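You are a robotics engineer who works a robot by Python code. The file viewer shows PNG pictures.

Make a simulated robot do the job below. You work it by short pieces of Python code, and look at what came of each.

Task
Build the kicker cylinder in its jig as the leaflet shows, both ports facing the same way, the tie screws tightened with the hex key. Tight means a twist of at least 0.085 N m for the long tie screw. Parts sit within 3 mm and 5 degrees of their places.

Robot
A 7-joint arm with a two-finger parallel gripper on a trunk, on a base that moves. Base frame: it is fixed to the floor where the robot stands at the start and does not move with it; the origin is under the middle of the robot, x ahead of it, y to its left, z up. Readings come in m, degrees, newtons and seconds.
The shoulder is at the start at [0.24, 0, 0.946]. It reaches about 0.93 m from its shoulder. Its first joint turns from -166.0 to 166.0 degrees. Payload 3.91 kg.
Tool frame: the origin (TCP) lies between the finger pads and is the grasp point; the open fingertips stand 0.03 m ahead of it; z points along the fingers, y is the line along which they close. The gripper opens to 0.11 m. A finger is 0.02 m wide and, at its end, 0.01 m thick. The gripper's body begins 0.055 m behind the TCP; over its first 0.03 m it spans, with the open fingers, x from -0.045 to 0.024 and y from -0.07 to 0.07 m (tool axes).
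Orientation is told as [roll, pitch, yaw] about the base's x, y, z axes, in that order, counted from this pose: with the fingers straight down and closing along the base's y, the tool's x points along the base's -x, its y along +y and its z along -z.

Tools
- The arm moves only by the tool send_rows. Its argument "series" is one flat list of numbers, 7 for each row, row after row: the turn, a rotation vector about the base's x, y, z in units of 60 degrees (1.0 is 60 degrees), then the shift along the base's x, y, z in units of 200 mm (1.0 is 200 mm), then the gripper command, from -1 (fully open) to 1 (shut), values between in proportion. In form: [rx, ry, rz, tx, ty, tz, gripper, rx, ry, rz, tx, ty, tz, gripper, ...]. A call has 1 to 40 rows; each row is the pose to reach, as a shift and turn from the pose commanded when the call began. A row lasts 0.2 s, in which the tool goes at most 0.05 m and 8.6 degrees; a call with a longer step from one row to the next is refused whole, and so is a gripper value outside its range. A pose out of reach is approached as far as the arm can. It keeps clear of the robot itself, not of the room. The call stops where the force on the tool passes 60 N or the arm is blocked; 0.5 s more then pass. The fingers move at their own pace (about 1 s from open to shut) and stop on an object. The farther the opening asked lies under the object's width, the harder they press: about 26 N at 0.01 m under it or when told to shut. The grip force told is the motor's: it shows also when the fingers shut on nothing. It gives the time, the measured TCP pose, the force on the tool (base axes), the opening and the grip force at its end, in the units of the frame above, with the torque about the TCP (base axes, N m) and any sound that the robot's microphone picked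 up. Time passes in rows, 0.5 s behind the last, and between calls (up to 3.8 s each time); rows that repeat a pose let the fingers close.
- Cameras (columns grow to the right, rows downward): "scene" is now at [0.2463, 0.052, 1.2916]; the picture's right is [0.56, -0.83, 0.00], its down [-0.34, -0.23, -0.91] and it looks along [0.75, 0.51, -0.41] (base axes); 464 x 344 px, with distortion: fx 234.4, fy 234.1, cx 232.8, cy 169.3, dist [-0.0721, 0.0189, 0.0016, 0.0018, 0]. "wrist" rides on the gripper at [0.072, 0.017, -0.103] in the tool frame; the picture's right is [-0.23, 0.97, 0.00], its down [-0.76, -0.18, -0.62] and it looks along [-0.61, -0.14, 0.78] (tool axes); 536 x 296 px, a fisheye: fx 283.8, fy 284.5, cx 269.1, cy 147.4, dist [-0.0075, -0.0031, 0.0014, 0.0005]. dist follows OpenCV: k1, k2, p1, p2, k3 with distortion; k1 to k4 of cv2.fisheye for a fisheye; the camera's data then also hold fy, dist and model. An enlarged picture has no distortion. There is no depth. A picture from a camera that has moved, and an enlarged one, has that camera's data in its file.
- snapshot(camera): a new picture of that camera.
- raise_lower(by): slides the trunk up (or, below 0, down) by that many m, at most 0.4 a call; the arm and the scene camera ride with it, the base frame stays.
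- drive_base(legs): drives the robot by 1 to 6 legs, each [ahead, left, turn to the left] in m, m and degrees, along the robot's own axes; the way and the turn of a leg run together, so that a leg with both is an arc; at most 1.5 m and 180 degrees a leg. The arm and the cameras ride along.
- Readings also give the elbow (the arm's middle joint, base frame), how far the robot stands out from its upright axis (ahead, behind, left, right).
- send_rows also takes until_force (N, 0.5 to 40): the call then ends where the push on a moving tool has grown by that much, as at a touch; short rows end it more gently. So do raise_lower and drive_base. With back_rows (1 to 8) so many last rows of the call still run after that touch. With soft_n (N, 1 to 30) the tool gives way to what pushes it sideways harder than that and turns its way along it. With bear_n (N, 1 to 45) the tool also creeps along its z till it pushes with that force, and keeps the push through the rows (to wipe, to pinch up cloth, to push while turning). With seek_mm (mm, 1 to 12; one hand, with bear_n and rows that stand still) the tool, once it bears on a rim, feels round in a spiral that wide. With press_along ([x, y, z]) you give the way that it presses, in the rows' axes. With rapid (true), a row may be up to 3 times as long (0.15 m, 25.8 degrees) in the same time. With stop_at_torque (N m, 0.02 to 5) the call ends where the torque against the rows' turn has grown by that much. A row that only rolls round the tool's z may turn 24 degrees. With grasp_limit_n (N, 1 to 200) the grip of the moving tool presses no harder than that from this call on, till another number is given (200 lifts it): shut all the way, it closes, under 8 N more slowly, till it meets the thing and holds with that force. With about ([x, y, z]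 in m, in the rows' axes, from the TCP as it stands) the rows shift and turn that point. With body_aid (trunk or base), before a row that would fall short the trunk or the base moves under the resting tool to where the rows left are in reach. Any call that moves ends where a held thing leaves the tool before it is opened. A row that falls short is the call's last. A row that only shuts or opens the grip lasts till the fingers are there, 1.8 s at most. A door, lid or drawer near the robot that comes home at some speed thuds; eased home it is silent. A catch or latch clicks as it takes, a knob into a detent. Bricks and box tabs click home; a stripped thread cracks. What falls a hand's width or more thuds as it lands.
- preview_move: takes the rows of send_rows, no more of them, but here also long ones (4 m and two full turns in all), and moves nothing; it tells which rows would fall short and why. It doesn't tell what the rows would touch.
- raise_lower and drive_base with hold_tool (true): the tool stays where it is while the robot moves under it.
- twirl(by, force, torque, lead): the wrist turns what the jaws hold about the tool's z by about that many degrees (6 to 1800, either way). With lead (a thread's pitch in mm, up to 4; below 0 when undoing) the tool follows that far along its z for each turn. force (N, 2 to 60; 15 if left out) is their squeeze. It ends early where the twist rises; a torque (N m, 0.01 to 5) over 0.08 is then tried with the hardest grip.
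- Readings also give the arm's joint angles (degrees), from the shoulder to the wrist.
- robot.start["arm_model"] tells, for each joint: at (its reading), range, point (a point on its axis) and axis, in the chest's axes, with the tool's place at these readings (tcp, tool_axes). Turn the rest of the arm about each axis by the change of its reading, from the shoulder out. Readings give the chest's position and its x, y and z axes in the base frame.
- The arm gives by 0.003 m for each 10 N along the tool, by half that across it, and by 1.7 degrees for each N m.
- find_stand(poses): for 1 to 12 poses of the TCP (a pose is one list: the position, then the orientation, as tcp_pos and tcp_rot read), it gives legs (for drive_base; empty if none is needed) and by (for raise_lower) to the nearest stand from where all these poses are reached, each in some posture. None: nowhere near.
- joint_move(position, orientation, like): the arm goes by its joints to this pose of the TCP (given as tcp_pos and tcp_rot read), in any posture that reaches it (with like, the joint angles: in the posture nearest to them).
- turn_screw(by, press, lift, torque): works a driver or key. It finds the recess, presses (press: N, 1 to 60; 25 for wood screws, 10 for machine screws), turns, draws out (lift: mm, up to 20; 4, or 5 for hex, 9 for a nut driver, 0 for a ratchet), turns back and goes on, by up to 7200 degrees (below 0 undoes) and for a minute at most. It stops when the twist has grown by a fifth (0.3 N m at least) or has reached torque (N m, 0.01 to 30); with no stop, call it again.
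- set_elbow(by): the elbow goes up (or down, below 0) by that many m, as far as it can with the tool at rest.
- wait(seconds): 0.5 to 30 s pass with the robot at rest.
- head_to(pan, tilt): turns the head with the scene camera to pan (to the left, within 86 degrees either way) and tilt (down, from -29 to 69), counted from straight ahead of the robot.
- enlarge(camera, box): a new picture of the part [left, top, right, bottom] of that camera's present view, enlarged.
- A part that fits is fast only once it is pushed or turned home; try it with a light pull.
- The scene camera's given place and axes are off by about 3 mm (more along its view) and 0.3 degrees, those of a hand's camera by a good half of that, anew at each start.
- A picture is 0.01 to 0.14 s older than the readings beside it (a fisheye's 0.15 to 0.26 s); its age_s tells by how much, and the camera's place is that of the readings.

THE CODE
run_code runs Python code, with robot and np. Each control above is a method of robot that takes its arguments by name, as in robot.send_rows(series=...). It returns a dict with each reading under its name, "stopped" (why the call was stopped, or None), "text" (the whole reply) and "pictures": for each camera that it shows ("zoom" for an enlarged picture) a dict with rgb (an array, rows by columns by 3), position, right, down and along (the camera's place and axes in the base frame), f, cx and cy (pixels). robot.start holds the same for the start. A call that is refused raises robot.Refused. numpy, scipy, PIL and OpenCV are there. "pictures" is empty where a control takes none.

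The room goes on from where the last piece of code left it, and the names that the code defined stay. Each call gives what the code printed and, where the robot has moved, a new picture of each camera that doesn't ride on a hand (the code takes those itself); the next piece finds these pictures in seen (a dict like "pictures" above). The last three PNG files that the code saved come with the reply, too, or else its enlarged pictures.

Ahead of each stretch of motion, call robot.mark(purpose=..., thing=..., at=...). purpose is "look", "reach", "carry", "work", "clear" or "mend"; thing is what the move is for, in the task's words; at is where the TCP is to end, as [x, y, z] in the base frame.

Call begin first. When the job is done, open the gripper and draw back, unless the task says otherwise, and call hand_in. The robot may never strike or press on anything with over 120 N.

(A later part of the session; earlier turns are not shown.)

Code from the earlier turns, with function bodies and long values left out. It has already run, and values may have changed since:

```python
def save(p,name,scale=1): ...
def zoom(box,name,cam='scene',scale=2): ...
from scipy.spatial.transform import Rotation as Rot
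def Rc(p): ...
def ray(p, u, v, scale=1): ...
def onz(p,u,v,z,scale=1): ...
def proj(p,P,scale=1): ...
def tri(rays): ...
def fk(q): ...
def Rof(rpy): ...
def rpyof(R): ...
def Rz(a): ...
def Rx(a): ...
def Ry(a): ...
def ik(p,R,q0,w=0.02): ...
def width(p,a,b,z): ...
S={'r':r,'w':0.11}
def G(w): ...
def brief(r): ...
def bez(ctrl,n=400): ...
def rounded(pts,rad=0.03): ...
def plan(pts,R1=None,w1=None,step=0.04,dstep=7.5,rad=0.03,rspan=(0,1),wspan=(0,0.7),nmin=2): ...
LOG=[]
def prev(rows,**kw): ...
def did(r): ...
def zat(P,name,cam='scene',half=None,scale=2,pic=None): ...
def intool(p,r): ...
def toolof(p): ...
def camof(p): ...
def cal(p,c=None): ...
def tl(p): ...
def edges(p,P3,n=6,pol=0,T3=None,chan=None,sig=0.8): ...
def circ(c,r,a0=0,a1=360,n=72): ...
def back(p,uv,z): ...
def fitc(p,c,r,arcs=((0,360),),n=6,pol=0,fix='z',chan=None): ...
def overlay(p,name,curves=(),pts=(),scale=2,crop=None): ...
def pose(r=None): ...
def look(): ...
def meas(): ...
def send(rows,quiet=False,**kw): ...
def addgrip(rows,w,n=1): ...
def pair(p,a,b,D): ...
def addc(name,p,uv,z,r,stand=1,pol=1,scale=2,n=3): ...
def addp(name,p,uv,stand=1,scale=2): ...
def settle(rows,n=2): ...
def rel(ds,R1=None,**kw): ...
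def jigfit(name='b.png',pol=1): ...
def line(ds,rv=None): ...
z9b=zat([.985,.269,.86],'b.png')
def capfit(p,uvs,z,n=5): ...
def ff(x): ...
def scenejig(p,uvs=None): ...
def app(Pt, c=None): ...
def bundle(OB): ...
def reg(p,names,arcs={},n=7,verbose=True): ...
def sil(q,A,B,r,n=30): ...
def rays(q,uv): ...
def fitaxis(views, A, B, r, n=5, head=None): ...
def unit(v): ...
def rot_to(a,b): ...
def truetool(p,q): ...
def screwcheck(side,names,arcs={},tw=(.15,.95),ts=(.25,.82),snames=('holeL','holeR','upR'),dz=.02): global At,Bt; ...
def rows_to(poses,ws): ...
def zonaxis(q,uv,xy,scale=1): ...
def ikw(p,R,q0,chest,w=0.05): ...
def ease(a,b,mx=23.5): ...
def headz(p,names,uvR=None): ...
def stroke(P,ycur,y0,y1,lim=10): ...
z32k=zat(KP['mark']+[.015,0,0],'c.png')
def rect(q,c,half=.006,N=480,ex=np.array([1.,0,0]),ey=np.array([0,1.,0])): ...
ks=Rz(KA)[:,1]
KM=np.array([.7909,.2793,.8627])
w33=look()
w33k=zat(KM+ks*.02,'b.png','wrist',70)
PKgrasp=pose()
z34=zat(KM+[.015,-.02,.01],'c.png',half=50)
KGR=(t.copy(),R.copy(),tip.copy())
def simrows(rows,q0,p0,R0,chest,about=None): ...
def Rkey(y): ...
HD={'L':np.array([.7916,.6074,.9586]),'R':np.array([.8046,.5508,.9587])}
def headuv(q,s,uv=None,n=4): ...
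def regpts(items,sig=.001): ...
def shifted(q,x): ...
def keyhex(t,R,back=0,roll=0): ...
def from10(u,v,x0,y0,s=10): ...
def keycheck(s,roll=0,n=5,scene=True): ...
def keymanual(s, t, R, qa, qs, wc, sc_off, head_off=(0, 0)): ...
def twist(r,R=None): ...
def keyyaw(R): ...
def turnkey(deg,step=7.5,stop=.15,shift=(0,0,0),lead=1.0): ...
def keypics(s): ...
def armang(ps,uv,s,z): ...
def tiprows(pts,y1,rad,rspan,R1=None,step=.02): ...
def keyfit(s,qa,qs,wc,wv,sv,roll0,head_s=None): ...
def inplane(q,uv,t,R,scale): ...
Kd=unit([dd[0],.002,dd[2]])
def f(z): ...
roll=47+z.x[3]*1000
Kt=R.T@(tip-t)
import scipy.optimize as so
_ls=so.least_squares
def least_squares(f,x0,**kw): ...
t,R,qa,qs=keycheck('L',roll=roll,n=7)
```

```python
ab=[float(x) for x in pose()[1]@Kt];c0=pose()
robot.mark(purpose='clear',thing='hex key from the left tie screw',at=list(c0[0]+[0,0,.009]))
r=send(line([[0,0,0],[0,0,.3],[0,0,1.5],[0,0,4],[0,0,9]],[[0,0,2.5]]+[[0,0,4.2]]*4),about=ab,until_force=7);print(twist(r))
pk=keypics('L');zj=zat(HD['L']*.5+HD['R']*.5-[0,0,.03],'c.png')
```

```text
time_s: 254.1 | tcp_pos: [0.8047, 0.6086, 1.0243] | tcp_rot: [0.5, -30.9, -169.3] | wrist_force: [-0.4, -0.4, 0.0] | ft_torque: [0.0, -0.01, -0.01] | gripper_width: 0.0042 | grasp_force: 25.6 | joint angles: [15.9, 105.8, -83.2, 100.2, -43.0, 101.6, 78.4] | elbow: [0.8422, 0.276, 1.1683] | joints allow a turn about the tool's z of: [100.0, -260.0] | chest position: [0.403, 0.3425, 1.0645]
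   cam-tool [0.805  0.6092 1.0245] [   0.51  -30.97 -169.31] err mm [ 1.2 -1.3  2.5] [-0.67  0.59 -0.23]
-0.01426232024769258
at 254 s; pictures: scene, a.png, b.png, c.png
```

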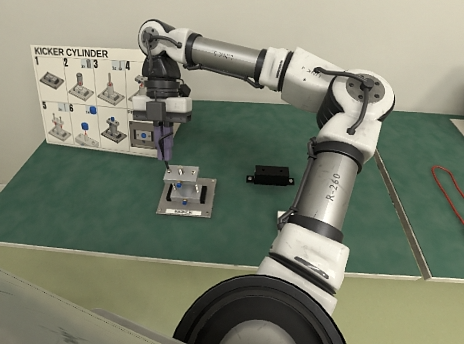

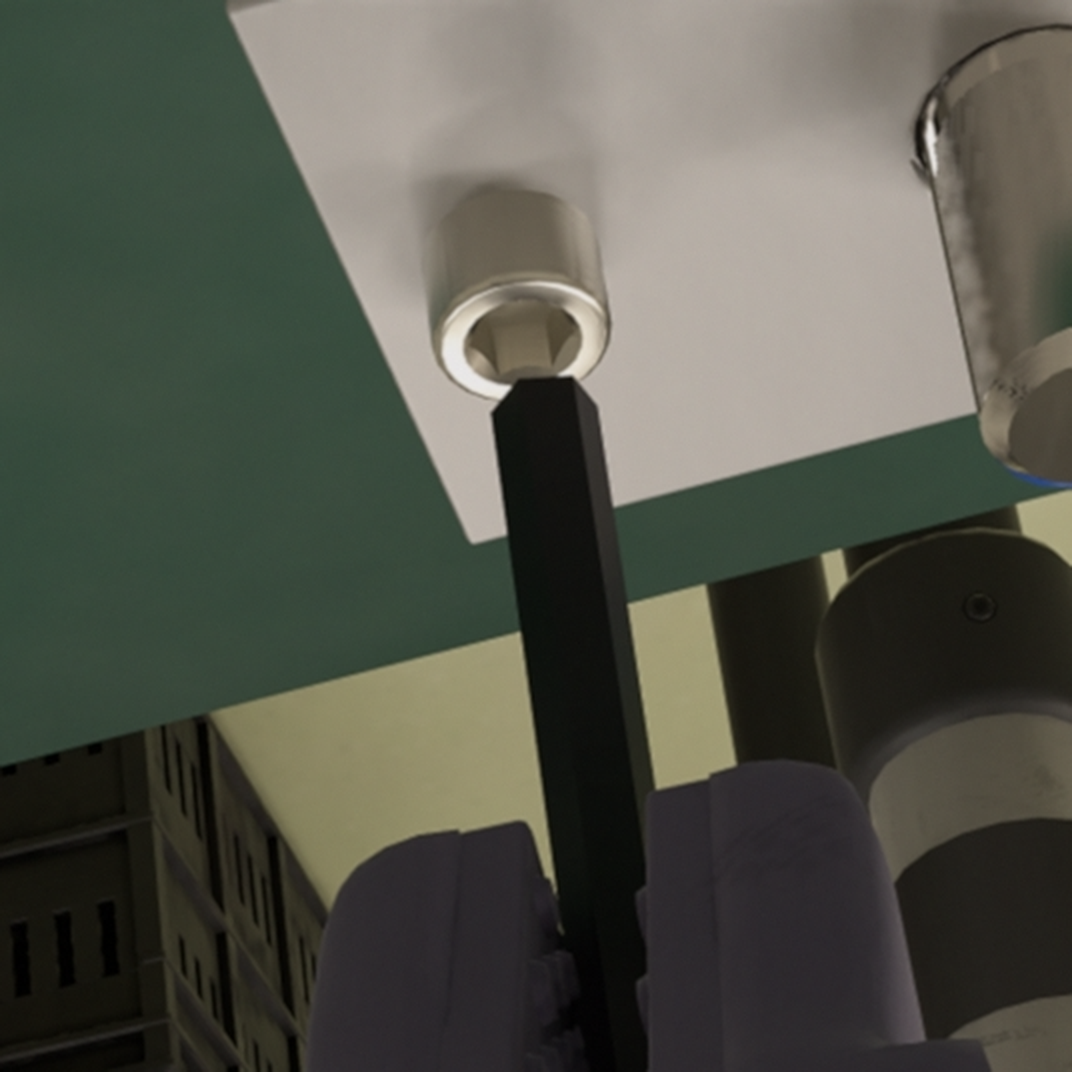

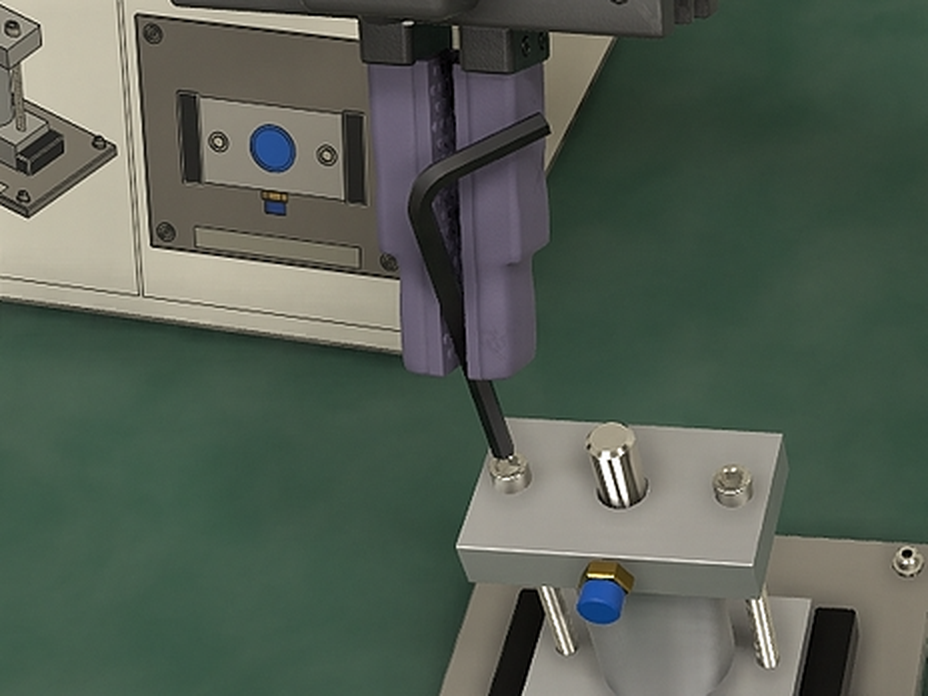

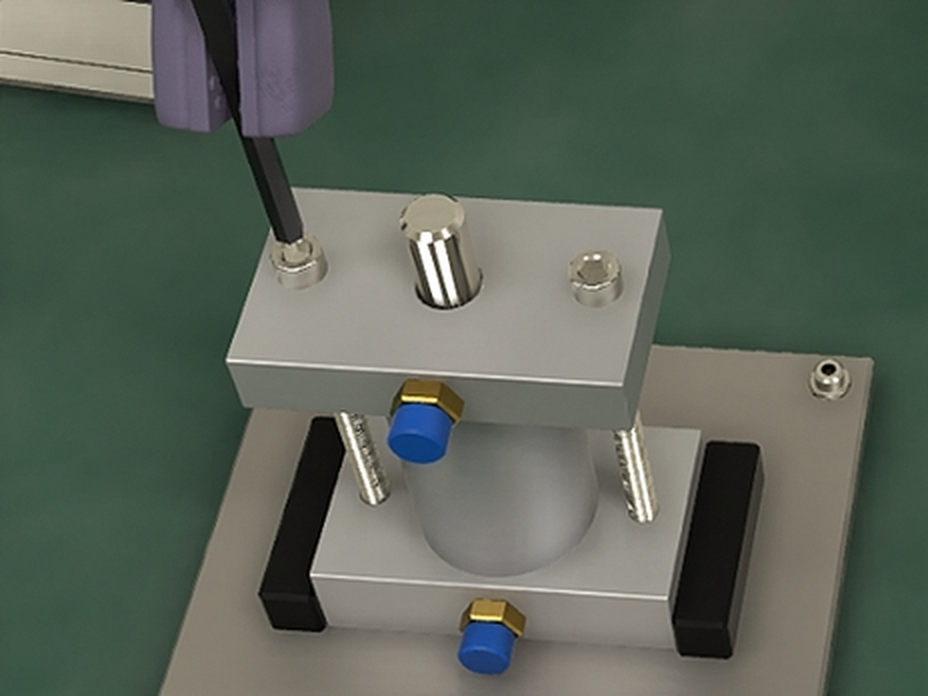

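```python
print(S.keys())
print(meas())
print(pose())
print('Kt',Kt,'Kd',Kd)
print(KGR, KM, PKgrasp)
p=robot.snapshot(camera='scene')['pictures']['scene']
from PIL import Image
Image.fromarray(p['rgb']).resize((928,688),Image.LANCZOS).save('a.png')
pw=robot.snapshot(camera='wrist')['pictures']['wrist']
Image.fromarray(pw['rgb']).resize((1072,592),Image.LANCZOS).save('b.png')
zb=zat(np.array([0.98,0.265,0.858]),'c.png','scene',20)
```

```text
dict_keys(['r', 'w', 'cmd', 'pic'])
(array([0.805 , 0.6092, 1.0245]), array([[ 0.8426,  0.1899, -0.504 ],
       [ 0.159 , -0.9818, -0.1041],
       [-0.5146,  0.0076, -0.8574]]))
(array([0.8039, 0.6105, 1.022 ]), array([[ 0.8471,  0.1938, -0.4947],
       [ 0.1684, -0.981 , -0.096 ],
       [-0.504 , -0.002 , -0.8637]]))
Kt [ 0.0191 -0.0002  0.0586] Kd [0.504  0.002  0.8637]
(array([0.7939, 0.2648, 0.8765]), array([[-0.1008,  0.9759, -0.1938],
       [ 0.4615,  0.2184,  0.8599],
       [ 0.8814, -0.0027, -0.4723]]), array([0.78  , 0.3258, 0.8627])) [0.7909 0.2793 0.8627] (array([0.7923, 0.267 , 0.8767]), array([[-0.1044,  0.975 , -0.1964],
       [ 0.4577,  0.2224,  0.8608],
       [ 0.8829,  0.    , -0.4695]]))
at 254 s; pictures: a.png, b.png, c.png
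```

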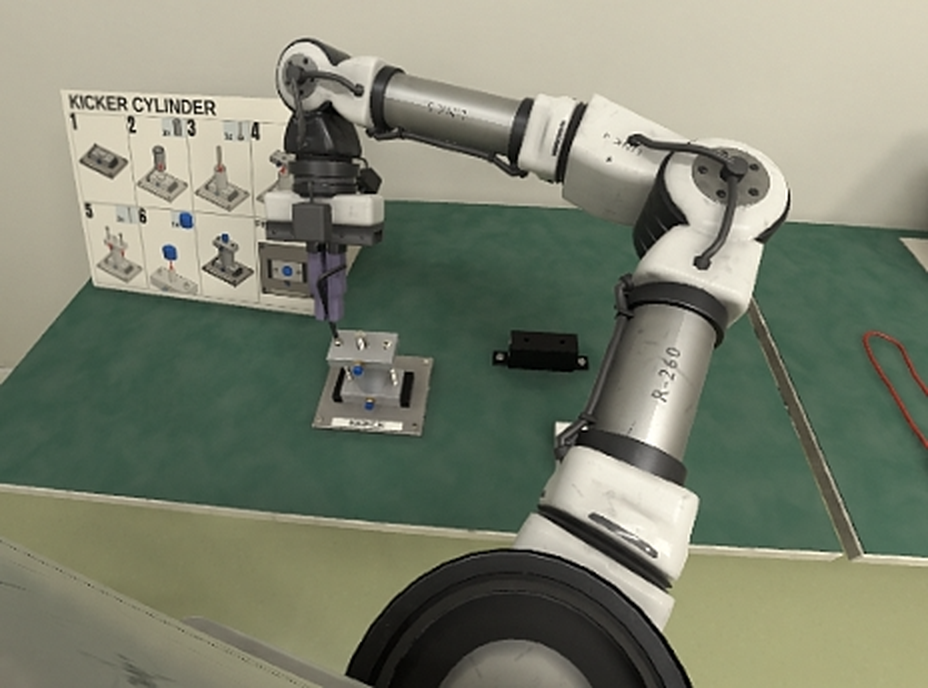

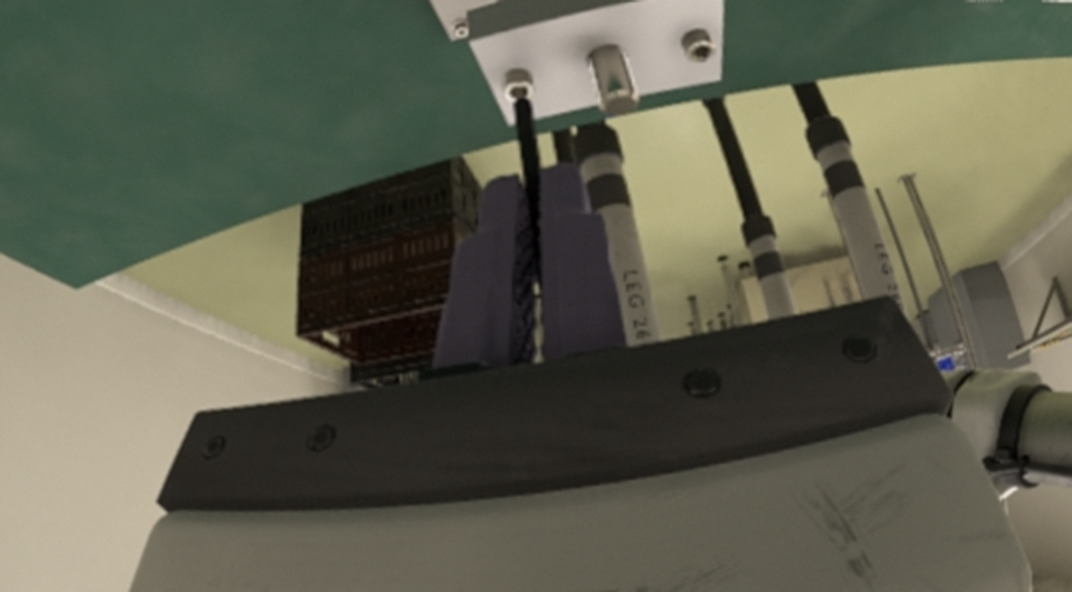

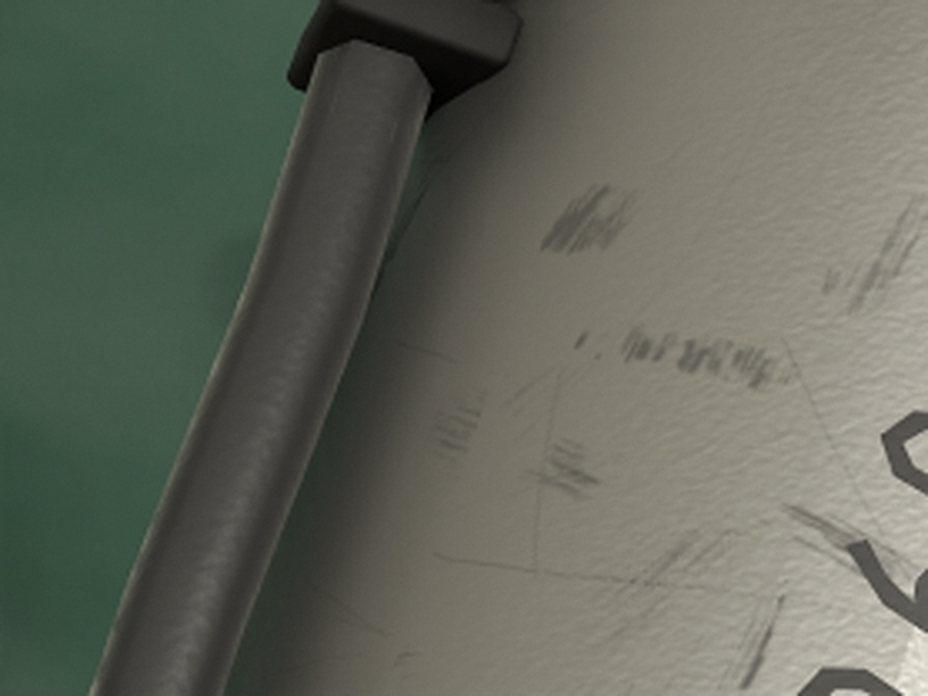

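```python
names=[k for k,v in globals().items() if isinstance(v,dict) and 'rgb' in v]
print(names)
for k in names:
    p=globals()[k]
    try:
        uv=np.array(proj(p,KM)).ravel()
        h,w=p['rgb'].shape[:2]
        if 0<uv[0]<w and 0<uv[1]<h and np.dot(KM-np.array(p['position']),p['along'])>0: print(k,uv.round(),round(p['f']),np.round(p['position'],3))
    except Exception as e: pass
```

```text
['p', 'za', 'zb', 'zc', 'zd', 'ze', 'zf', 's0', 'w0', 'wz', 'q', 's1', 'z1j', 'z1b', 'z1p', 'w1', 'zl', 'w1l', 'w1j', 'w1k', 'fL110', 'fR110', 'w2j', 's2', 'z2j', 'z2b', 'z2t', 'z2p', 'w3', 'w3b', 's3', 'z3b', 'w3t', 'fL60', 'fR60', 'w4', 'w4b', 'z4s', 'w5b', 'w6', 'w6b', 'w6j', 'z6', 'w6p', 'w7', 'w7j', 'z7', 'w7b', 'w7p', 'w7s', 'w7r', 'z8', 'w9', 'z9k', 'z9b', 'z9j', 'w10', 'w11', 'z11', 'w12', 'z12', 'w13', 'z13', 'z13j', 'w14', 'w15', 'z15', 'w16', 'z16', 'w17', 'z17', 'z17j', 'w18', 'w19', 'z19', 'qs', 'w20', 'z20', 'w21', 'z21', 'w22', 'z22', 'w22b', 'q2', 'w23', 'z23', 'qz', 'w24', 'z24', 'w24h', 'wb', 'qk', 'w25', 'z25', 'w25h', 'w26', 'z26', 'w27', 'z27', 'w28', 'z28', 'w28h', 'qh', 'w29', 'z29', 'w30', 'z30', 'w31', 'z31', 'w32', 'z32', 'z32k', 'pz', 'w33', 'w33k', 'z33', 'w34', 'z34', 'q33', 'w35', 'w35h', 'z35', 'w35r', 'qL', 'qR', 'qa', 'q0', 'pa', 'pb', 'qb', 'q1', 'qs1', 'ps', 'qs2', 'zL', 'zk', 'zj', 'pw']
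p [303. 228.] 234 [0.507 0.365 1.372]
zf [217. 194.] 1784 [0.246 0.052 1.292]
s0 [272. 220.] 234 [0.246 0.052 1.292]
w0 [301. 220.] 284 [0.297 0.324 1.228]
w1 [103. 155.] 284 [0.565 0.665 1.229]
w1k [200. 249.] 1534 [0.565 0.665 1.229]
s2 [303. 228.] 234 [0.507 0.365 1.37 ]
s3 [303. 228.] 234 [0.507 0.365 1.373]
z9k [235. 221.] 1396 [0.507 0.364 1.373]
qk [226. 219.] 1396 [0.505 0.362 1.377]
z32k [224. 212.] 1394 [0.507 0.365 1.37 ]
w33 [274. 135.] 284 [0.826 0.213 1.01 ]
w33k [282. 385.] 1006 [0.826 0.213 1.01 ]
z33 [183. 195.] 1051 [0.507 0.365 1.371]
w34 [285. 402.] 989 [0.822 0.216 0.989]
z34 [183. 195.] 1051 [0.507 0.365 1.371]
q33 [282. 381.] 1006 [0.827 0.21  1.015]
at 254 s; pictures: none, as the robot has not moved
```

```python
for n,p_ in zip('abc',[z32k,w33k,z9b]):
    im=Image.fromarray(p_['rgb']);im.resize((im.width*2,im.height*2),Image.LANCZOS).save(n+'.png')
```

```text
at 254 s; pictures: a.png, b.png, c.png
```

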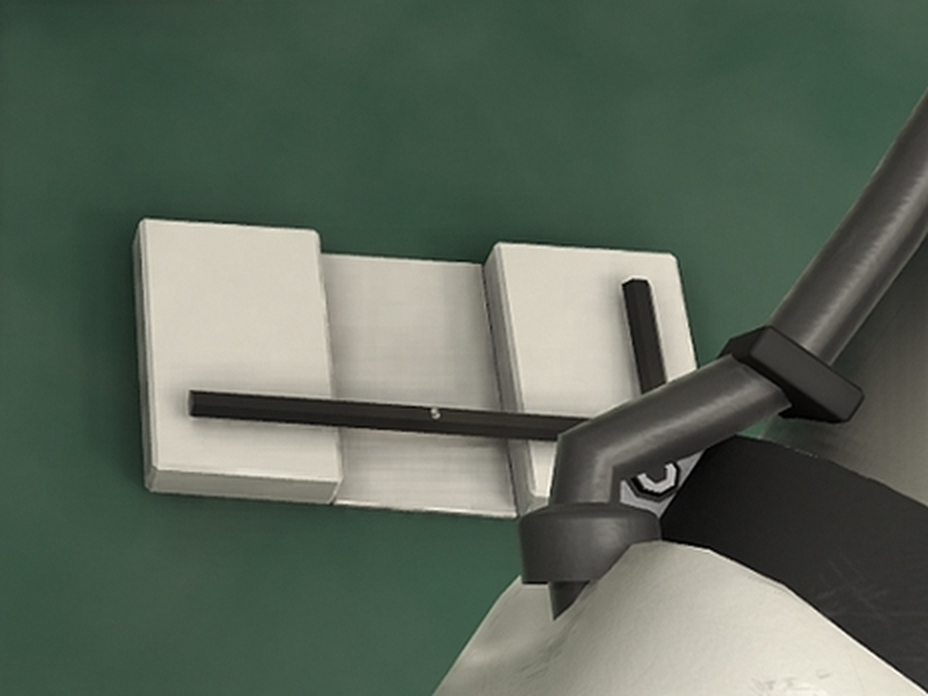

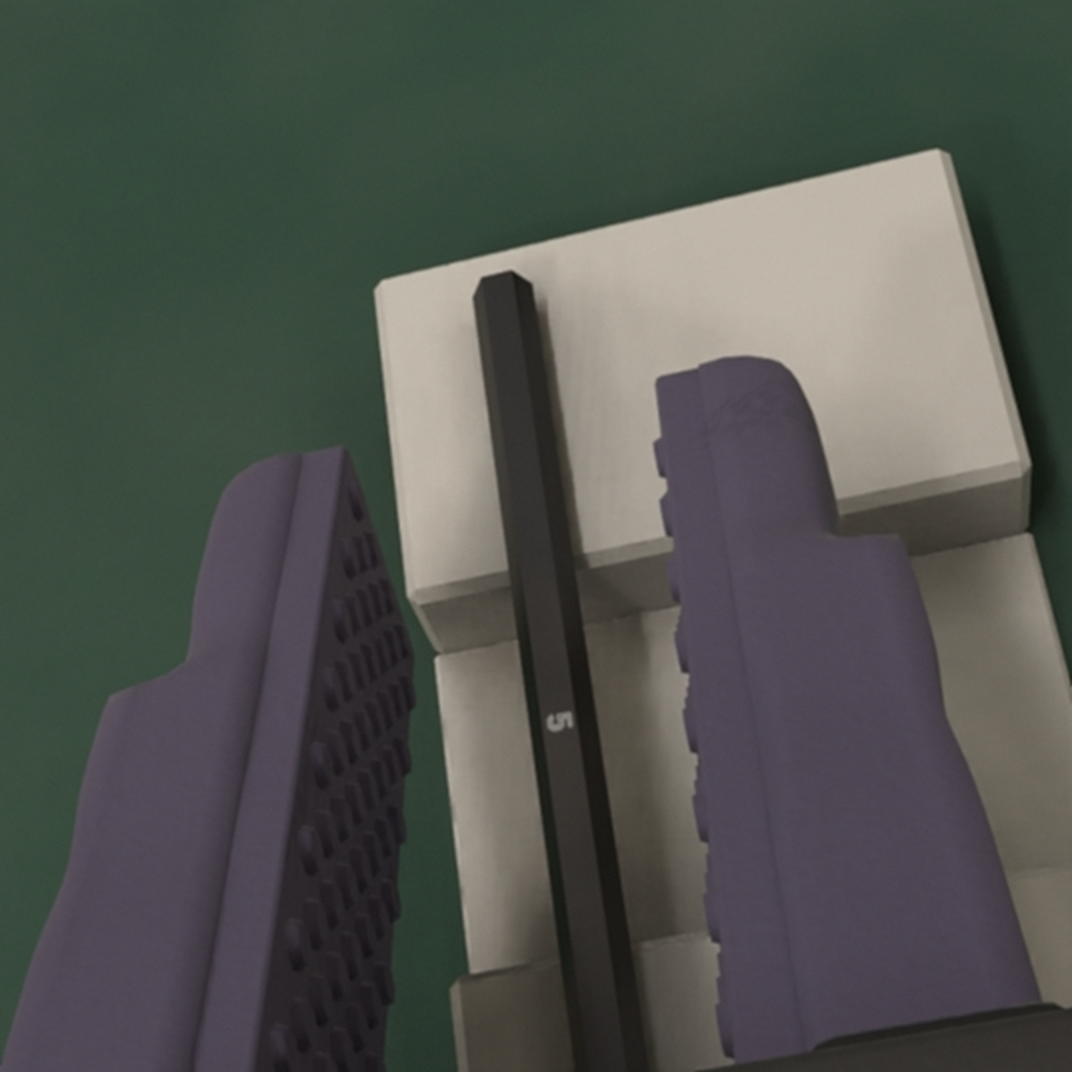

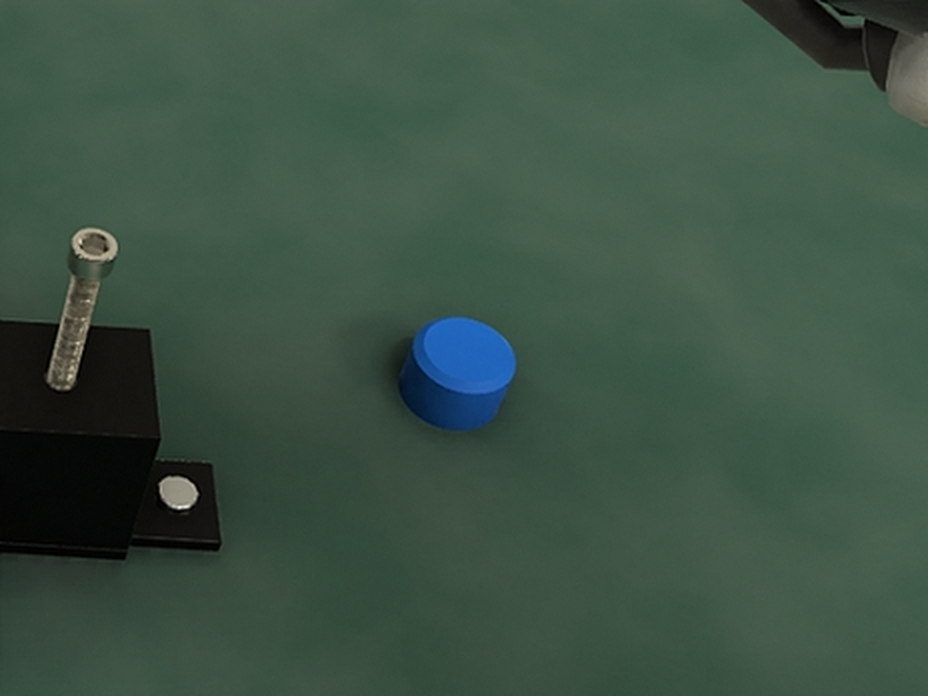

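```python
t,R=meas()
zk2=zat(t+R@Kt-0.05*(R@Kd),'a.png','scene',36)
im=Image.fromarray(w33['rgb']);im.resize((im.width*2,im.height*2),Image.LANCZOS).save('b.png')
im=Image.fromarray(z34['rgb']);im.resize((im.width*2,im.height*2),Image.LANCZOS).save('c.png')
```

```text
at 254 s; pictures: a.png, b.png, c.png
```

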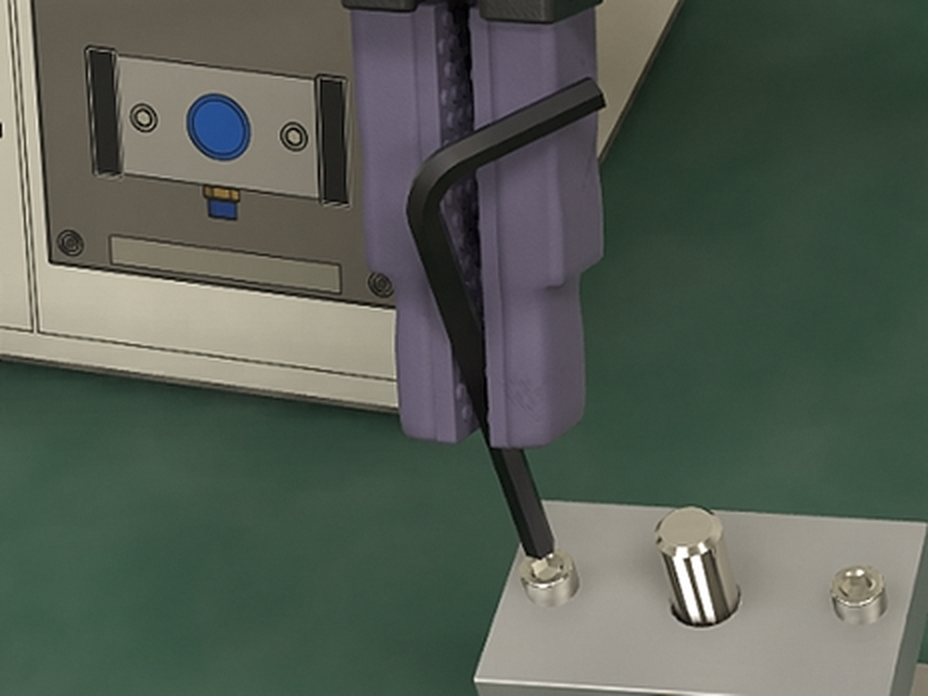

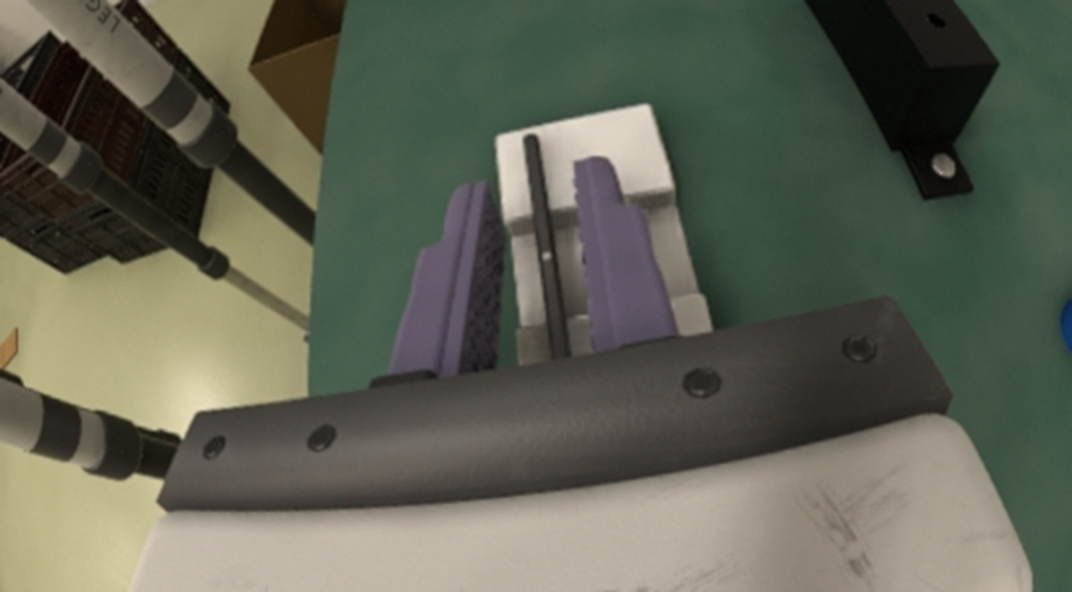

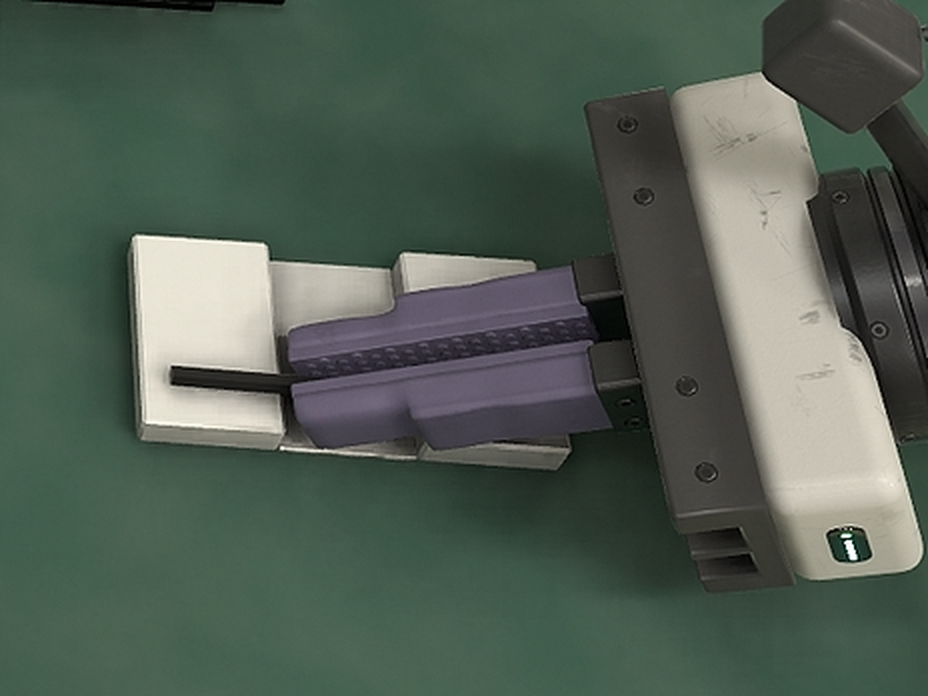

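```python
Rl=Rz(12.85)@Rx(59.7)@Rof([0,0,-90])
print('key dir',Rl@Kd,'ks',ks)
tipF=np.array(KGR[2])+np.array([0,0,0.0003])
Pl=tipF-Rl@Kt
print('final TCP',Pl, 'pick true',KGR[0])
p0,R0=pose()
pts=[p0+np.array([0,0,0.055]),Pl+np.array([0,0.02,0.10]),Pl+np.array([0,0,0.012])]
rows=plan(pts,Rl,step=0.035,dstep=7.5,rad=0.03,rspan=(0.1,0.88))
print(len(rows))
r=S['r'];print({k:r[k] for k in r if k not in('text','pictures')})
prev(rows)
```

```text
key dir [-0.2204  0.9754 -0.0006] ks [-0.2224  0.975   0.    ]
final TCP [0.7936 0.2672 0.8761] pick true [0.7939 0.2648 0.8765]
24
{'stopped': None, 'time_s': 254.1, 'tcp_pos': [0.8047, 0.6086, 1.0243], 'tcp_rot': [0.5, -30.9, -169.3], 'wrist_force': [-0.4, -0.4, 0.0], 'ft_torque': [0.0, -0.01, -0.01], 'gripper_width': 0.0042, 'grasp_force': 25.6, 'joint angles': [15.9, 105.8, -83.2, 100.2, -43.0, 101.6, 78.4], 'elbow': [0.8422, 0.276, 1.1683], "joints allow a turn about the tool's z of": [100.0, -260.0], 'trunk travel left (down, up)': [-0.58, 0.103], 'robot x, y, heading': [0.2647, 0.3452, -0.6], 'stands out': [0.692, 0.34, 0.342, 0.34], 'chest position': [0.403, 0.3425, 1.0645], 'chest axes': [[0.9999, -0.0122, -0.0001], [0.0122, 0.9999, -0.0001], [0.0001, 0.0001, 1.0]], 'head pan, tilt': [18.0, 50.0]}
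every row is in reach
at 254 s; pictures: scene
```

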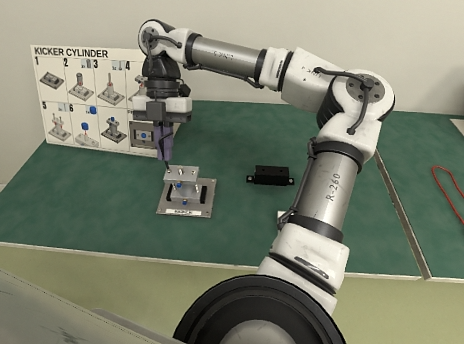

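```python
ch=np.array(r['chest position'])
out=simrows(rows,r['joint angles'],p0,R0,ch)
for row,(q,el,wr) in zip(rows,out):
    Q=Rot.from_rotvec(row[:3]*60,degrees=True).as_matrix();pp=p0+row[3:6]*.2
    print(q.round(0),'el',el.round(3),'wr',wr.round(3),'tip',(pp+Q@R0@Kt).round(3))
for x in LOG:
    if x['tcp_pos'][1]<0.30: print(x['time_s'],x['tcp_pos'],x['tcp_rot'],x['joint angles'],x['elbow'],x['wrist_force'],x['gripper_width'])
```

```text
[ 16. 106. -83. 101. -43. 101.  78.] el [0.843 0.276 1.168] wr [0.905 0.63  1.203] tip [0.791 0.608 0.966]
[ 16. 107. -82. 100. -42. 102.  79.] el [0.842 0.277 1.174] wr [0.905 0.63  1.216] tip [0.791 0.608 0.979]
[ 16. 108. -80.  99. -40. 104.  79.] el [0.838 0.277 1.184] wr [0.905 0.628 1.237] tip [0.791 0.606 1.   ]
[ 20. 108. -77. 101. -41. 104.  76.] el [0.833 0.256 1.186] wr [0.897 0.606 1.251] tip [0.793 0.592 1.009]
[ 24. 107. -74. 107. -45. 102.  71.] el [0.827 0.227 1.177] wr [0.886 0.576 1.252] tip [0.795 0.576 1.004]
[ 29. 104. -71. 112. -48. 101.  66.] el [0.82  0.198 1.164] wr [0.875 0.545 1.25 ] tip [0.797 0.56  0.997]
[ 34. 101. -68. 116. -51. 100.  60.] el [0.81  0.169 1.147] wr [0.864 0.513 1.246] tip [0.799 0.544 0.992]
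[ 39.  98. -65. 121. -54.  99.  55.] el [0.798 0.141 1.127] wr [0.854 0.48  1.241] tip [0.8   0.529 0.987]
[ 43.  94. -63. 125. -57.  98.  48.] el [0.783 0.115 1.103] wr [0.845 0.446 1.234] tip [0.801 0.513 0.982]
[ 48.  89. -61. 128. -59.  98.  41.] el [0.765 0.092 1.075] wr [0.838 0.412 1.226] tip [0.802 0.498 0.978]
[ 52.  84. -59. 131. -61.  98.  34.] el [0.743 0.072 1.045] wr [0.831 0.378 1.216] tip [0.802 0.482 0.975]
[ 57.  79. -58. 133. -62.  99.  25.] el [0.72  0.056 1.012] wr [0.825 0.344 1.205] tip [0.801 0.466 0.972]
[ 61.  73. -57. 134. -63. 100.  16.] el [0.694 0.047 0.978] wr [0.821 0.309 1.192] tip [0.8   0.45  0.969]
[ 65.  67. -56. 135. -63. 101.   7.] el [0.669 0.043 0.945] wr [0.818 0.276 1.178] tip [0.799 0.433 0.967]
[ 69.  62. -55. 134. -63. 103.  -2.] el [0.645 0.045 0.914] wr [0.817 0.243 1.163] tip [0.797 0.416 0.964]
[ 72.  57. -54. 133. -62. 105. -12.] el [0.624 0.051 0.885] wr [0.817 0.21  1.147] tip [0.794 0.398 0.962]
[ 74.  52. -53. 131. -61. 108. -21.] el [0.607 0.061 0.861] wr [0.819 0.179 1.13 ] tip [0.791 0.38  0.961]
[ 76.  48. -52. 129. -59. 111. -30.] el [0.593 0.072 0.841] wr [0.821 0.149 1.111] tip [0.788 0.362 0.958]
[ 78.  44. -52. 126. -59. 114. -38.] el [0.582 0.087 0.82 ] wr [0.826 0.125 1.085] tip [0.784 0.347 0.948]
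[ 79.  39. -53. 124. -59. 117. -46.] el [0.574 0.107 0.799] wr [0.832 0.109 1.053] tip [0.781 0.339 0.933]
[ 80.  36. -54. 122. -61. 119. -50.] el [0.566 0.12  0.785] wr [0.833 0.103 1.029] tip [0.78  0.334 0.913]
[ 82.  33. -55. 121. -64. 121. -53.] el [0.559 0.132 0.774] wr [0.833 0.098 1.008] tip [0.78  0.33  0.892]
[ 83.  32. -56. 121. -66. 122. -55.] el [0.555 0.14  0.769] wr [0.833 0.096 0.996] tip [0.78  0.327 0.879]
[ 83.  31. -56. 121. -67. 123. -56.] el [0.554 0.142 0.767] wr [0.833 0.095 0.991] tip [0.78  0.326 0.875]
197.3 [0.7979, 0.2621, 0.8966] [-0.2, 61.7, -77.5] [96.5, 57.1, -81.3, 119.4, -53.3, 98.9, -69.5] [0.4987, 0.0362, 0.8716] [-0.4, 0.1, -0.8] 0.0221
198.9 [0.7921, 0.2652, 0.8767] [-0.2, 61.7, -77.5] [98.3, 55.3, -84.1, 119.6, -56.0, 99.2, -71.2] [0.492, 0.0406, 0.8621] [-0.7, 0.4, 0.3] 0.0184
199.7 [0.792, 0.2658, 0.8767] [-0.2, 61.7, -77.5] [98.1, 55.3, -84.1, 119.4, -56.0, 99.1, -71.2] [0.4929, 0.0387, 0.8632] [-0.4, 0.3, 0.3] 0.005
at 254 s; pictures: none, as the robot has not moved
```

```python
am=robot.start['arm_model']
print([ (j['range']) for j in am['joints']] if 'joints' in am else am)
pc=cal(p)
E1=onz(pc,0,486,0.8485,2);E2=onz(pc,500,530,0.8485,2);E3=onz(pc,835,556,0.8485,2)
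print(E1,E2,E3)
Rb=Rz(-.7)
def jac(q):
    a,b,_=fk(q);Jm=[]
    for i in range(7):
        dq=q.copy();dq[i]+=.01;a2,b2,_=fk(dq);Jm.append(np.r_[a2-a,Rot.from_matrix(b2@b.T).as_rotvec()]/.01)
    return a,b,np.array(Jm).T
def ik(q,P,R,n=30):
    q=np.array(q,float);Rr=Rb.T@R;pp=Rb.T@(P-ch)
    for it in range(n):
        a,b,J=jac(q);e=np.r_[pp-a,Rot.from_matrix(Rr@b.T).as_rotvec()]
        d=np.linalg.pinv(J)@e;d*=min(1,10/max(1e-9,np.abs(d).max()));q=q+d
        if np.abs(e).max()<1e-5:break
    return q
Pup=Pl+np.array([0,0,0.025])
q=ik([96.5,57.1,-81.3,119.4,-53.3,98.9,-69.5],Pup,Rl)
nprev=None
for k in range(14):
    pts_=fk(q)[2]@Rb.T+ch
    print(q.round(0),'el',pts_[3].round(3),'p4',pts_[4].round(3),'wr',pts_[5].round(3))
    J=jac(q)[2];nv=np.linalg.svd(J)[2][-1]
    if (nprev is None and nv[1]<0) or (nprev is not None and nv@nprev<0): nv=-nv
    nprev=nv;q=ik(q+12*nv,Pup,Rl)
```

```text
{'at': [-1.55, 121.91, -50.13, 101.71, -46.04, 115.16, -54.62], 'range': [[-164.0, 164.0], [-66.0, 124.0], [-147.0, 147.0], [2.0, 147.0], [-164.0, 164.0], [-115.0, 115.0], [-172.0, 172.0]], 'point': [[0.1, 0.0, 0.1], [0.1, 0.0, 0.0], [0.1916, 0.0025, 0.0571], [0.3928, 0.035, 0.2095], [0.3592, 0.1262, 0.2807], [0.2308, 0.3068, 0.3848], [0.2308, 0.3068, 0.3148]], 'axis': [[0.0, 0.0, -1.0], [0.0271, -0.9996, 0.0], [0.8486, 0.023, 0.5286], [-0.3882, -0.6517, 0.6516], [-0.5242, 0.7376, 0.4255], [-0.8151, -0.5794, 0.0002], [-0.0004, 0.0002, -1.0]], 'slides': [False, False, False, False, False, False, False], 'tcp': [0.2307, 0.3068, 0.1798], 'tool_axes': [[-1.0, -0.0005, 0.0004], [-0.0005, 1.0, 0.0002], [-0.0004, 0.0002, -1.0]]}
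[-3.8124  7.1524  0.8485] [7.5573 0.0822 0.8485] [2.0575 1.2071 0.8485]
[ 96.  58. -81. 121. -54.  99. -69.] el [0.5   0.031 0.879] p4 [0.616 0.031 0.91 ] wr [0.833 0.095 1.004]
[ 97.  65. -86. 121. -50.  93. -73.] el [0.492 0.011 0.917] p4 [0.611 0.017 0.937] wr [0.833 0.095 1.004]
[ 98.  73. -90. 121. -46.  87. -78.] el [ 0.488 -0.004  0.957] p4 [0.608 0.006 0.966] wr [0.833 0.095 1.004]
[ 97.  80. -94. 121. -42.  82. -83.] el [ 0.488 -0.014  0.999] p4 [ 0.608 -0.001  0.996] wr [0.833 0.095 1.004]
[ 97.  87. -98. 121. -37.  78. -89.] el [ 0.492 -0.02   1.041] p4 [ 0.61  -0.005  1.026] wr [0.833 0.095 1.004]
[  95.   94. -102.  121.  -31.   74.  -95.] el [ 0.499 -0.02   1.081] p4 [ 0.615 -0.005  1.056] wr [0.833 0.095 1.004]
[  94.  100. -106.  121.  -25.   71. -101.] el [ 0.509 -0.016  1.12 ] p4 [ 0.623 -0.002  1.083] wr [0.833 0.095 1.004]
[  92.  107. -110.  121.  -19.   68. -107.] el [ 0.521 -0.008  1.156] p4 [0.631 0.003 1.109] wr [0.833 0.095 1.004]
[  89.  112. -114.  121.  -13.   66. -114.] el [0.535 0.003 1.188] p4 [0.642 0.011 1.133] wr [0.833 0.095 1.004]
[  86.  118. -119.  121.   -7.   65. -121.] el [0.551 0.017 1.218] p4 [0.653 0.021 1.154] wr [0.833 0.095 1.004]
[  83.  123. -124.  121.   -1.   65. -127.] el [0.568 0.034 1.243] p4 [0.665 0.033 1.172] wr [0.833 0.095 1.004]
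[  78.  127. -130.  121.    5.   65. -133.] el [0.586 0.052 1.265] p4 [0.678 0.046 1.188] wr [0.833 0.095 1.004]
[  74.  131. -136.  121.   10.   66. -139.] el [0.604 0.071 1.283] p4 [0.691 0.061 1.201] wr [0.833 0.095 1.004]
[  68.  135. -143.  121.   15.   67. -145.] el [0.622 0.092 1.298] p4 [0.704 0.075 1.212] wr [0.833 0.095 1.004]
at 254 s; pictures: none, as the robot has not moved
```

```python
qs_=ik(r['joint angles'],p0+np.array([0,0,0.045]),R0);print(qs_)
for like in ([97,73,-90,121,-46,87,-78],[97,87,-98,121,-37,78,-89]):
    qe=ik(like,Pup,Rl);print(qe.round(1))
    for f in np.linspace(0,1,11):
        q=qs_+(qe-qs_)*f;a,b,pts_=fk(q);a=Rb@a+ch;b=Rb@b;pts_=pts_@Rb.T+ch
        print(round(f,1),'tcp',a.round(3),'tip',(a+b@Kt).round(3),'z',b[:,2].round(2),'el',pts_[3].round(3),'wr',pts_[5].round(3))
```

```text
[ 15.6258 108.8969 -79.6609  97.7207 -39.8015 104.4971  78.9604]
[ 97.6  72.9 -90.  120.9 -46.   87.  -78.1]
0.0 tcp [0.804 0.61  1.067] tip [0.791 0.608 1.007] z [-0.49 -0.1  -0.86] el [0.838 0.279 1.187] wr [0.905 0.63  1.244]
0.1 tcp [0.83  0.568 1.042] tip [0.813 0.573 0.983] z [-0.54 -0.02 -0.84] el [0.832 0.229 1.165] wr [0.941 0.571 1.214]
0.2 tcp [0.847 0.524 1.018] tip [0.827 0.538 0.962] z [-0.58  0.08 -0.81] el [0.818 0.181 1.143] wr [0.966 0.508 1.184]
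0.3 tcp [0.857 0.48  0.996] tip [0.834 0.503 0.943] z [-0.6   0.18 -0.78] el [0.795 0.135 1.12 ] wr [0.979 0.444 1.156]
0.4 tcp [0.86  0.438 0.976] tip [0.836 0.47  0.928] z [-0.6   0.28 -0.75] el [0.764 0.093 1.097] wr [0.982 0.38  1.129]
0.5 tcp [0.856 0.4   0.957] tip [0.833 0.439 0.916] z [-0.58  0.39 -0.72] el [0.727 0.057 1.074] wr [0.975 0.319 1.104]
0.6 tcp [0.849 0.365 0.941] tip [0.826 0.41  0.906] z [-0.54  0.5  -0.68] el [0.684 0.028 1.05 ] wr [0.959 0.262 1.08 ]
0.7 tcp [0.837 0.334 0.927] tip [0.817 0.385 0.899] z [-0.48  0.6  -0.64] el [0.637 0.007 1.027] wr [0.935 0.21  1.058]
0.8 tcp [0.823 0.308 0.916] tip [0.805 0.362 0.893] z [-0.4  0.7 -0.6] el [ 0.588 -0.005  1.004] wr [0.905 0.165 1.038]
0.9 tcp [0.809 0.286 0.907] tip [0.793 0.343 0.89 ] z [-0.3   0.78 -0.55] el [ 0.538 -0.009  0.981] wr [0.871 0.126 1.02 ]
1.0 tcp [0.794 0.267 0.901] tip [0.78  0.326 0.888] z [-0.19  0.84 -0.5 ] el [ 0.488 -0.004  0.959] wr [0.833 0.095 1.004]
[ 96.7  86.9 -97.8 120.9 -36.6  77.8 -88.7]
0.0 tcp [0.804 0.61  1.067] tip [0.791 0.608 1.007] z [-0.49 -0.1  -0.86] el [0.838 0.279 1.187] wr [0.905 0.63  1.244]
0.1 tcp [0.828 0.57  1.044] tip [0.811 0.576 0.985] z [-0.54 -0.01 -0.84] el [0.83  0.231 1.173] wr [0.939 0.573 1.216]
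0.2 tcp [0.845 0.528 1.022] tip [0.825 0.543 0.965] z [-0.58  0.08 -0.81] el [0.815 0.184 1.159] wr [0.963 0.513 1.189]
0.3 tcp [0.855 0.486 1.001] tip [0.833 0.51  0.948] z [-0.59  0.18 -0.79] el [0.792 0.139 1.144] wr [0.977 0.45  1.162]
0.4 tcp [0.859 0.446 0.981] tip [0.836 0.477 0.934] z [-0.59  0.28 -0.75] el [0.763 0.098 1.13 ] wr [0.98  0.387 1.136]
0.5 tcp [0.857 0.407 0.963] tip [0.834 0.446 0.922] z [-0.57  0.39 -0.72] el [0.727 0.062 1.115] wr [0.975 0.326 1.111]
0.6 tcp [0.85  0.371 0.947] tip [0.828 0.417 0.912] z [-0.53  0.5  -0.68] el [0.687 0.032 1.1  ] wr [0.96  0.269 1.087]
0.7 tcp [0.839 0.339 0.933] tip [0.819 0.39  0.904] z [-0.47  0.6  -0.64] el [0.641 0.008 1.085] wr [0.937 0.216 1.064]
0.8 tcp [0.826 0.311 0.92 ] tip [0.807 0.365 0.897] z [-0.4  0.7 -0.6] el [ 0.593 -0.009  1.07 ] wr [0.907 0.169 1.043]
0.9 tcp [0.81  0.287 0.909] tip [0.794 0.344 0.892] z [-0.3   0.78 -0.55] el [ 0.543 -0.018  1.055] wr [0.872 0.128 1.023]
1.0 tcp [0.794 0.267 0.901] tip [0.78  0.326 0.888] z [-0.19  0.84 -0.5 ] el [ 0.492 -0.019  1.04 ] wr [0.833 0.095 1.004]
at 254 s; pictures: none, as the robot has not moved
```

```python
qb=cal(z9b)
for h in (0.016,0.018,0.020):
    T=onz(qb,467,350,0.8485+h,2);print(h,T, 'left/right',np.linalg.norm(onz(qb,412,352,0.8485+h-.002,2)-onz(qb,517,360,0.8485+h-.002,2)), 'bottom front',np.linalg.norm((onz(qb,455,430,0.8485,2)-T)[:2]),(onz(qb,399,382,0.8485,2)-T)[:2])
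BU=onz(qb,467,350,0.8665,2)
for like in ([97,80,-94,121,-42,82,-83],):
  qe=ik(like,Pl,Rl)
  for yb in (-77,-40):
    sv=S['cmd'];S['cmd']=(Pl,Rl)
    rw=plan([Pl+[0,0,0.06],BU+[0,0,0.09],BU+[0,0,0.02]],Rof([0,0,yb]),rspan=(0.1,0.8))
    o=simrows(rw,qe,Pl,Rl,ch)
    for q,el,wr in o[::3]+o[-1:]: print(yb,q.round(0),el.round(3))
    S['cmd']=(BU+[0,0,0.02],Rof([0,0,yb]))
    rw=plan([BU+[0,0,0.08],np.array([0.82,0.54,1.04]),np.array([0.798,0.5795,1.01])],Rof([0,0,yb]))
    o=simrows(rw,o[-1][0],*S['cmd'],ch)
    for q,el,wr in o[::3]+o[-1:]: print('  carry',yb,q.round(0),el.round(3))
    S['cmd']=sv
```

```text
0.016 [0.9857 0.2652 0.8645] left/right 0.024800203585353883 bottom front 0.011860194311620088 [-0.0004  0.012 ]
0.018 [0.9839 0.2656 0.8665] left/right 0.024703854143531247 bottom front 0.010125295317738297 [0.0014 0.0116]
0.02 [0.982  0.266  0.8685] left/right 0.024607504701708634 bottom front 0.008466929095199825 [0.0033 0.0113]
-77 [ 98.  79. -96. 120. -44.  82. -85.] [ 0.487 -0.012  0.99 ]
-77 [ 93.  88. -87. 122. -44.  81. -77.] [ 0.516 -0.02   1.056]
-77 [ 79. 101. -87. 115. -55.  79. -70.] [ 0.599 -0.     1.135]
-77 [ 65. 111. -92. 107. -67.  81. -64.] [0.675 0.051 1.194]
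-77 [ 61. 108. -99. 106. -75.  76. -61.] [0.698 0.057 1.173]
-77 [  60.  108. -100.  106.  -75.   76.  -61.] [0.699 0.057 1.17 ]
  carry -77 [ 61. 109. -99. 106. -74.  76. -61.] [0.698 0.057 1.174]
  carry -77 [ 61. 115. -91. 111. -67.  80. -56.] [0.69  0.07  1.214]
  carry -77 [ 55. 120. -85. 119. -61.  79. -41.] [0.705 0.103 1.247]
  carry -77 [ 46. 126. -81. 122. -55.  79. -28.] [0.727 0.157 1.281]
  carry -77 [ 32. 130. -84. 122. -53.  74. -16.] [0.754 0.224 1.297]
  carry -77 [ 30. 130. -85. 123. -53.  73. -15.] [0.756 0.23  1.297]
-40 [ 98.  79. -96. 120. -44.  82. -85.] [ 0.487 -0.012  0.989]
-40 [ 93.  85. -88. 121. -43.  84. -83.] [ 0.515 -0.019  1.037]
-40 [ 80.  94. -84. 115. -53.  87. -87.] [ 0.595 -0.007  1.092]
-40 [ 69. 101. -85. 109. -65.  88. -93.] [0.658 0.023 1.137]
-40 [ 62. 103. -90. 106. -77.  86. -97.] [0.696 0.047 1.148]
-40 [ 61. 101. -94. 106. -81.  83. -97.] [0.7   0.045 1.129]
-40 [ 61. 101. -94. 106. -81.  83. -97.] [0.7   0.045 1.129]
  carry -40 [ 61. 101. -93. 106. -80.  84. -97.] [0.699 0.045 1.133]
  carry -40 [ 61. 107. -86. 111. -73.  88. -90.] [0.699 0.057 1.171]
  carry -40 [ 54. 112. -81. 119. -67.  87. -75.] [0.722 0.089 1.202]
  carry -40 [ 43. 117. -77. 122. -60.  86. -60.] [0.753 0.146 1.237]
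  carry -40 [ 30. 121. -80. 122. -59.  81. -48.] [0.783 0.215 1.255]
  carry -40 [ 29. 121. -81. 123. -59.  81. -47.] [0.785 0.22  1.255]
at 254 s; pictures: none, as the robot has not moved
```

```python
qe=ik([97,70,-88.5,121,-47.5,89,-76],Pup,Rl);print(qe)
robot.mark(purpose='carry',thing='hex key',at=[float(x) for x in Pl])
r=send(plan([p0+np.array([0,0,0.045]),p0+np.array([0.005,-0.025,0.075])],rad=0.02,step=0.03))
assert not r['stopped']
r=robot.joint_move(position=[float(x) for x in Pup],orientation=[float(x) for x in rpyof(Rl)],like=[float(x) for x in qe]);print(r['text'])
S['r']=r;LOG.append(r)
t,R=meas();S['cmd']=(Pup,Rl);print(t,rpyof(R),(t-Pup)*1000)
w40=zat(t+R@Kt-0.03*(R@Kd),'a.png','wrist',75)
z40=zat(KM+np.array([0,-0.01,0.01]),'b.png','scene',45)
z40b=zat(np.array([0.9857,0.2652,0.858]),'c.png','scene',20)
```

```text
[ 97.577   70.1127 -88.3442 120.9081 -47.6652  89.1118 -76.2054]
time_s: 255.6 | tcp_pos: [0.811, 0.5841, 1.0996] | tcp_rot: [0.4, -31.0, -169.3] | wrist_force: [0.1, 0.2, 0.1] | ft_torque: [-0.01, -0.03, 0.0] | gripper_width: 0.0042 | grasp_force: 26.1 | joint angles: [18.8, 110.9, -77.0, 96.3, -36.8, 108.7, 78.2] | elbow: [0.8305, 0.2596, 1.2012] | joints allow a turn about the tool's z of: [100.0, -250.0] | chest position: [0.4029, 0.3424, 1.0645]
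   cam-tool [0.8119 0.5857 1.0989] [   0.47  -30.97 -169.4 ] err mm [3.1 0.2 1.9] [-0.65  0.59 -0.33]
time_s: 259.4
tcp_pos: [0.7932, 0.2672, 0.8998]
tcp_rot: [-0.2, 59.7, -77.7]
wrist_force: [0.2, -0.1, -0.5]
ft_torque: [0.01, 0.04, 0.02]
gripper_width: 0.0042
grasp_force: 25.5
joint angles: [97.7, 68.8, -87.8, 121.1, -48.5, 89.9, -75.2]
elbow: [0.4887, 0.0032, 0.9361]
trunk travel left (down, up): [-0.58, 0.103]
robot x, y, heading: [0.2647, 0.3452, -0.6]
stands out: [0.626, 0.34, 0.34, 0.411]
chest position: [0.4029, 0.3424, 1.0647]
chest axes: [[0.9999, -0.0122, -0.0001], [0.0122, 0.9999, 0.0], [0.0001, 0.0, 1.0]]
head pan, tilt: [18.0, 50.0]
[0.7932 0.2685 0.9014] [ -0.2759  59.6756 -77.6098] [-0.4419  1.336   0.3073]
at 259 s; pictures: scene, a.png, b.png, c.png
```

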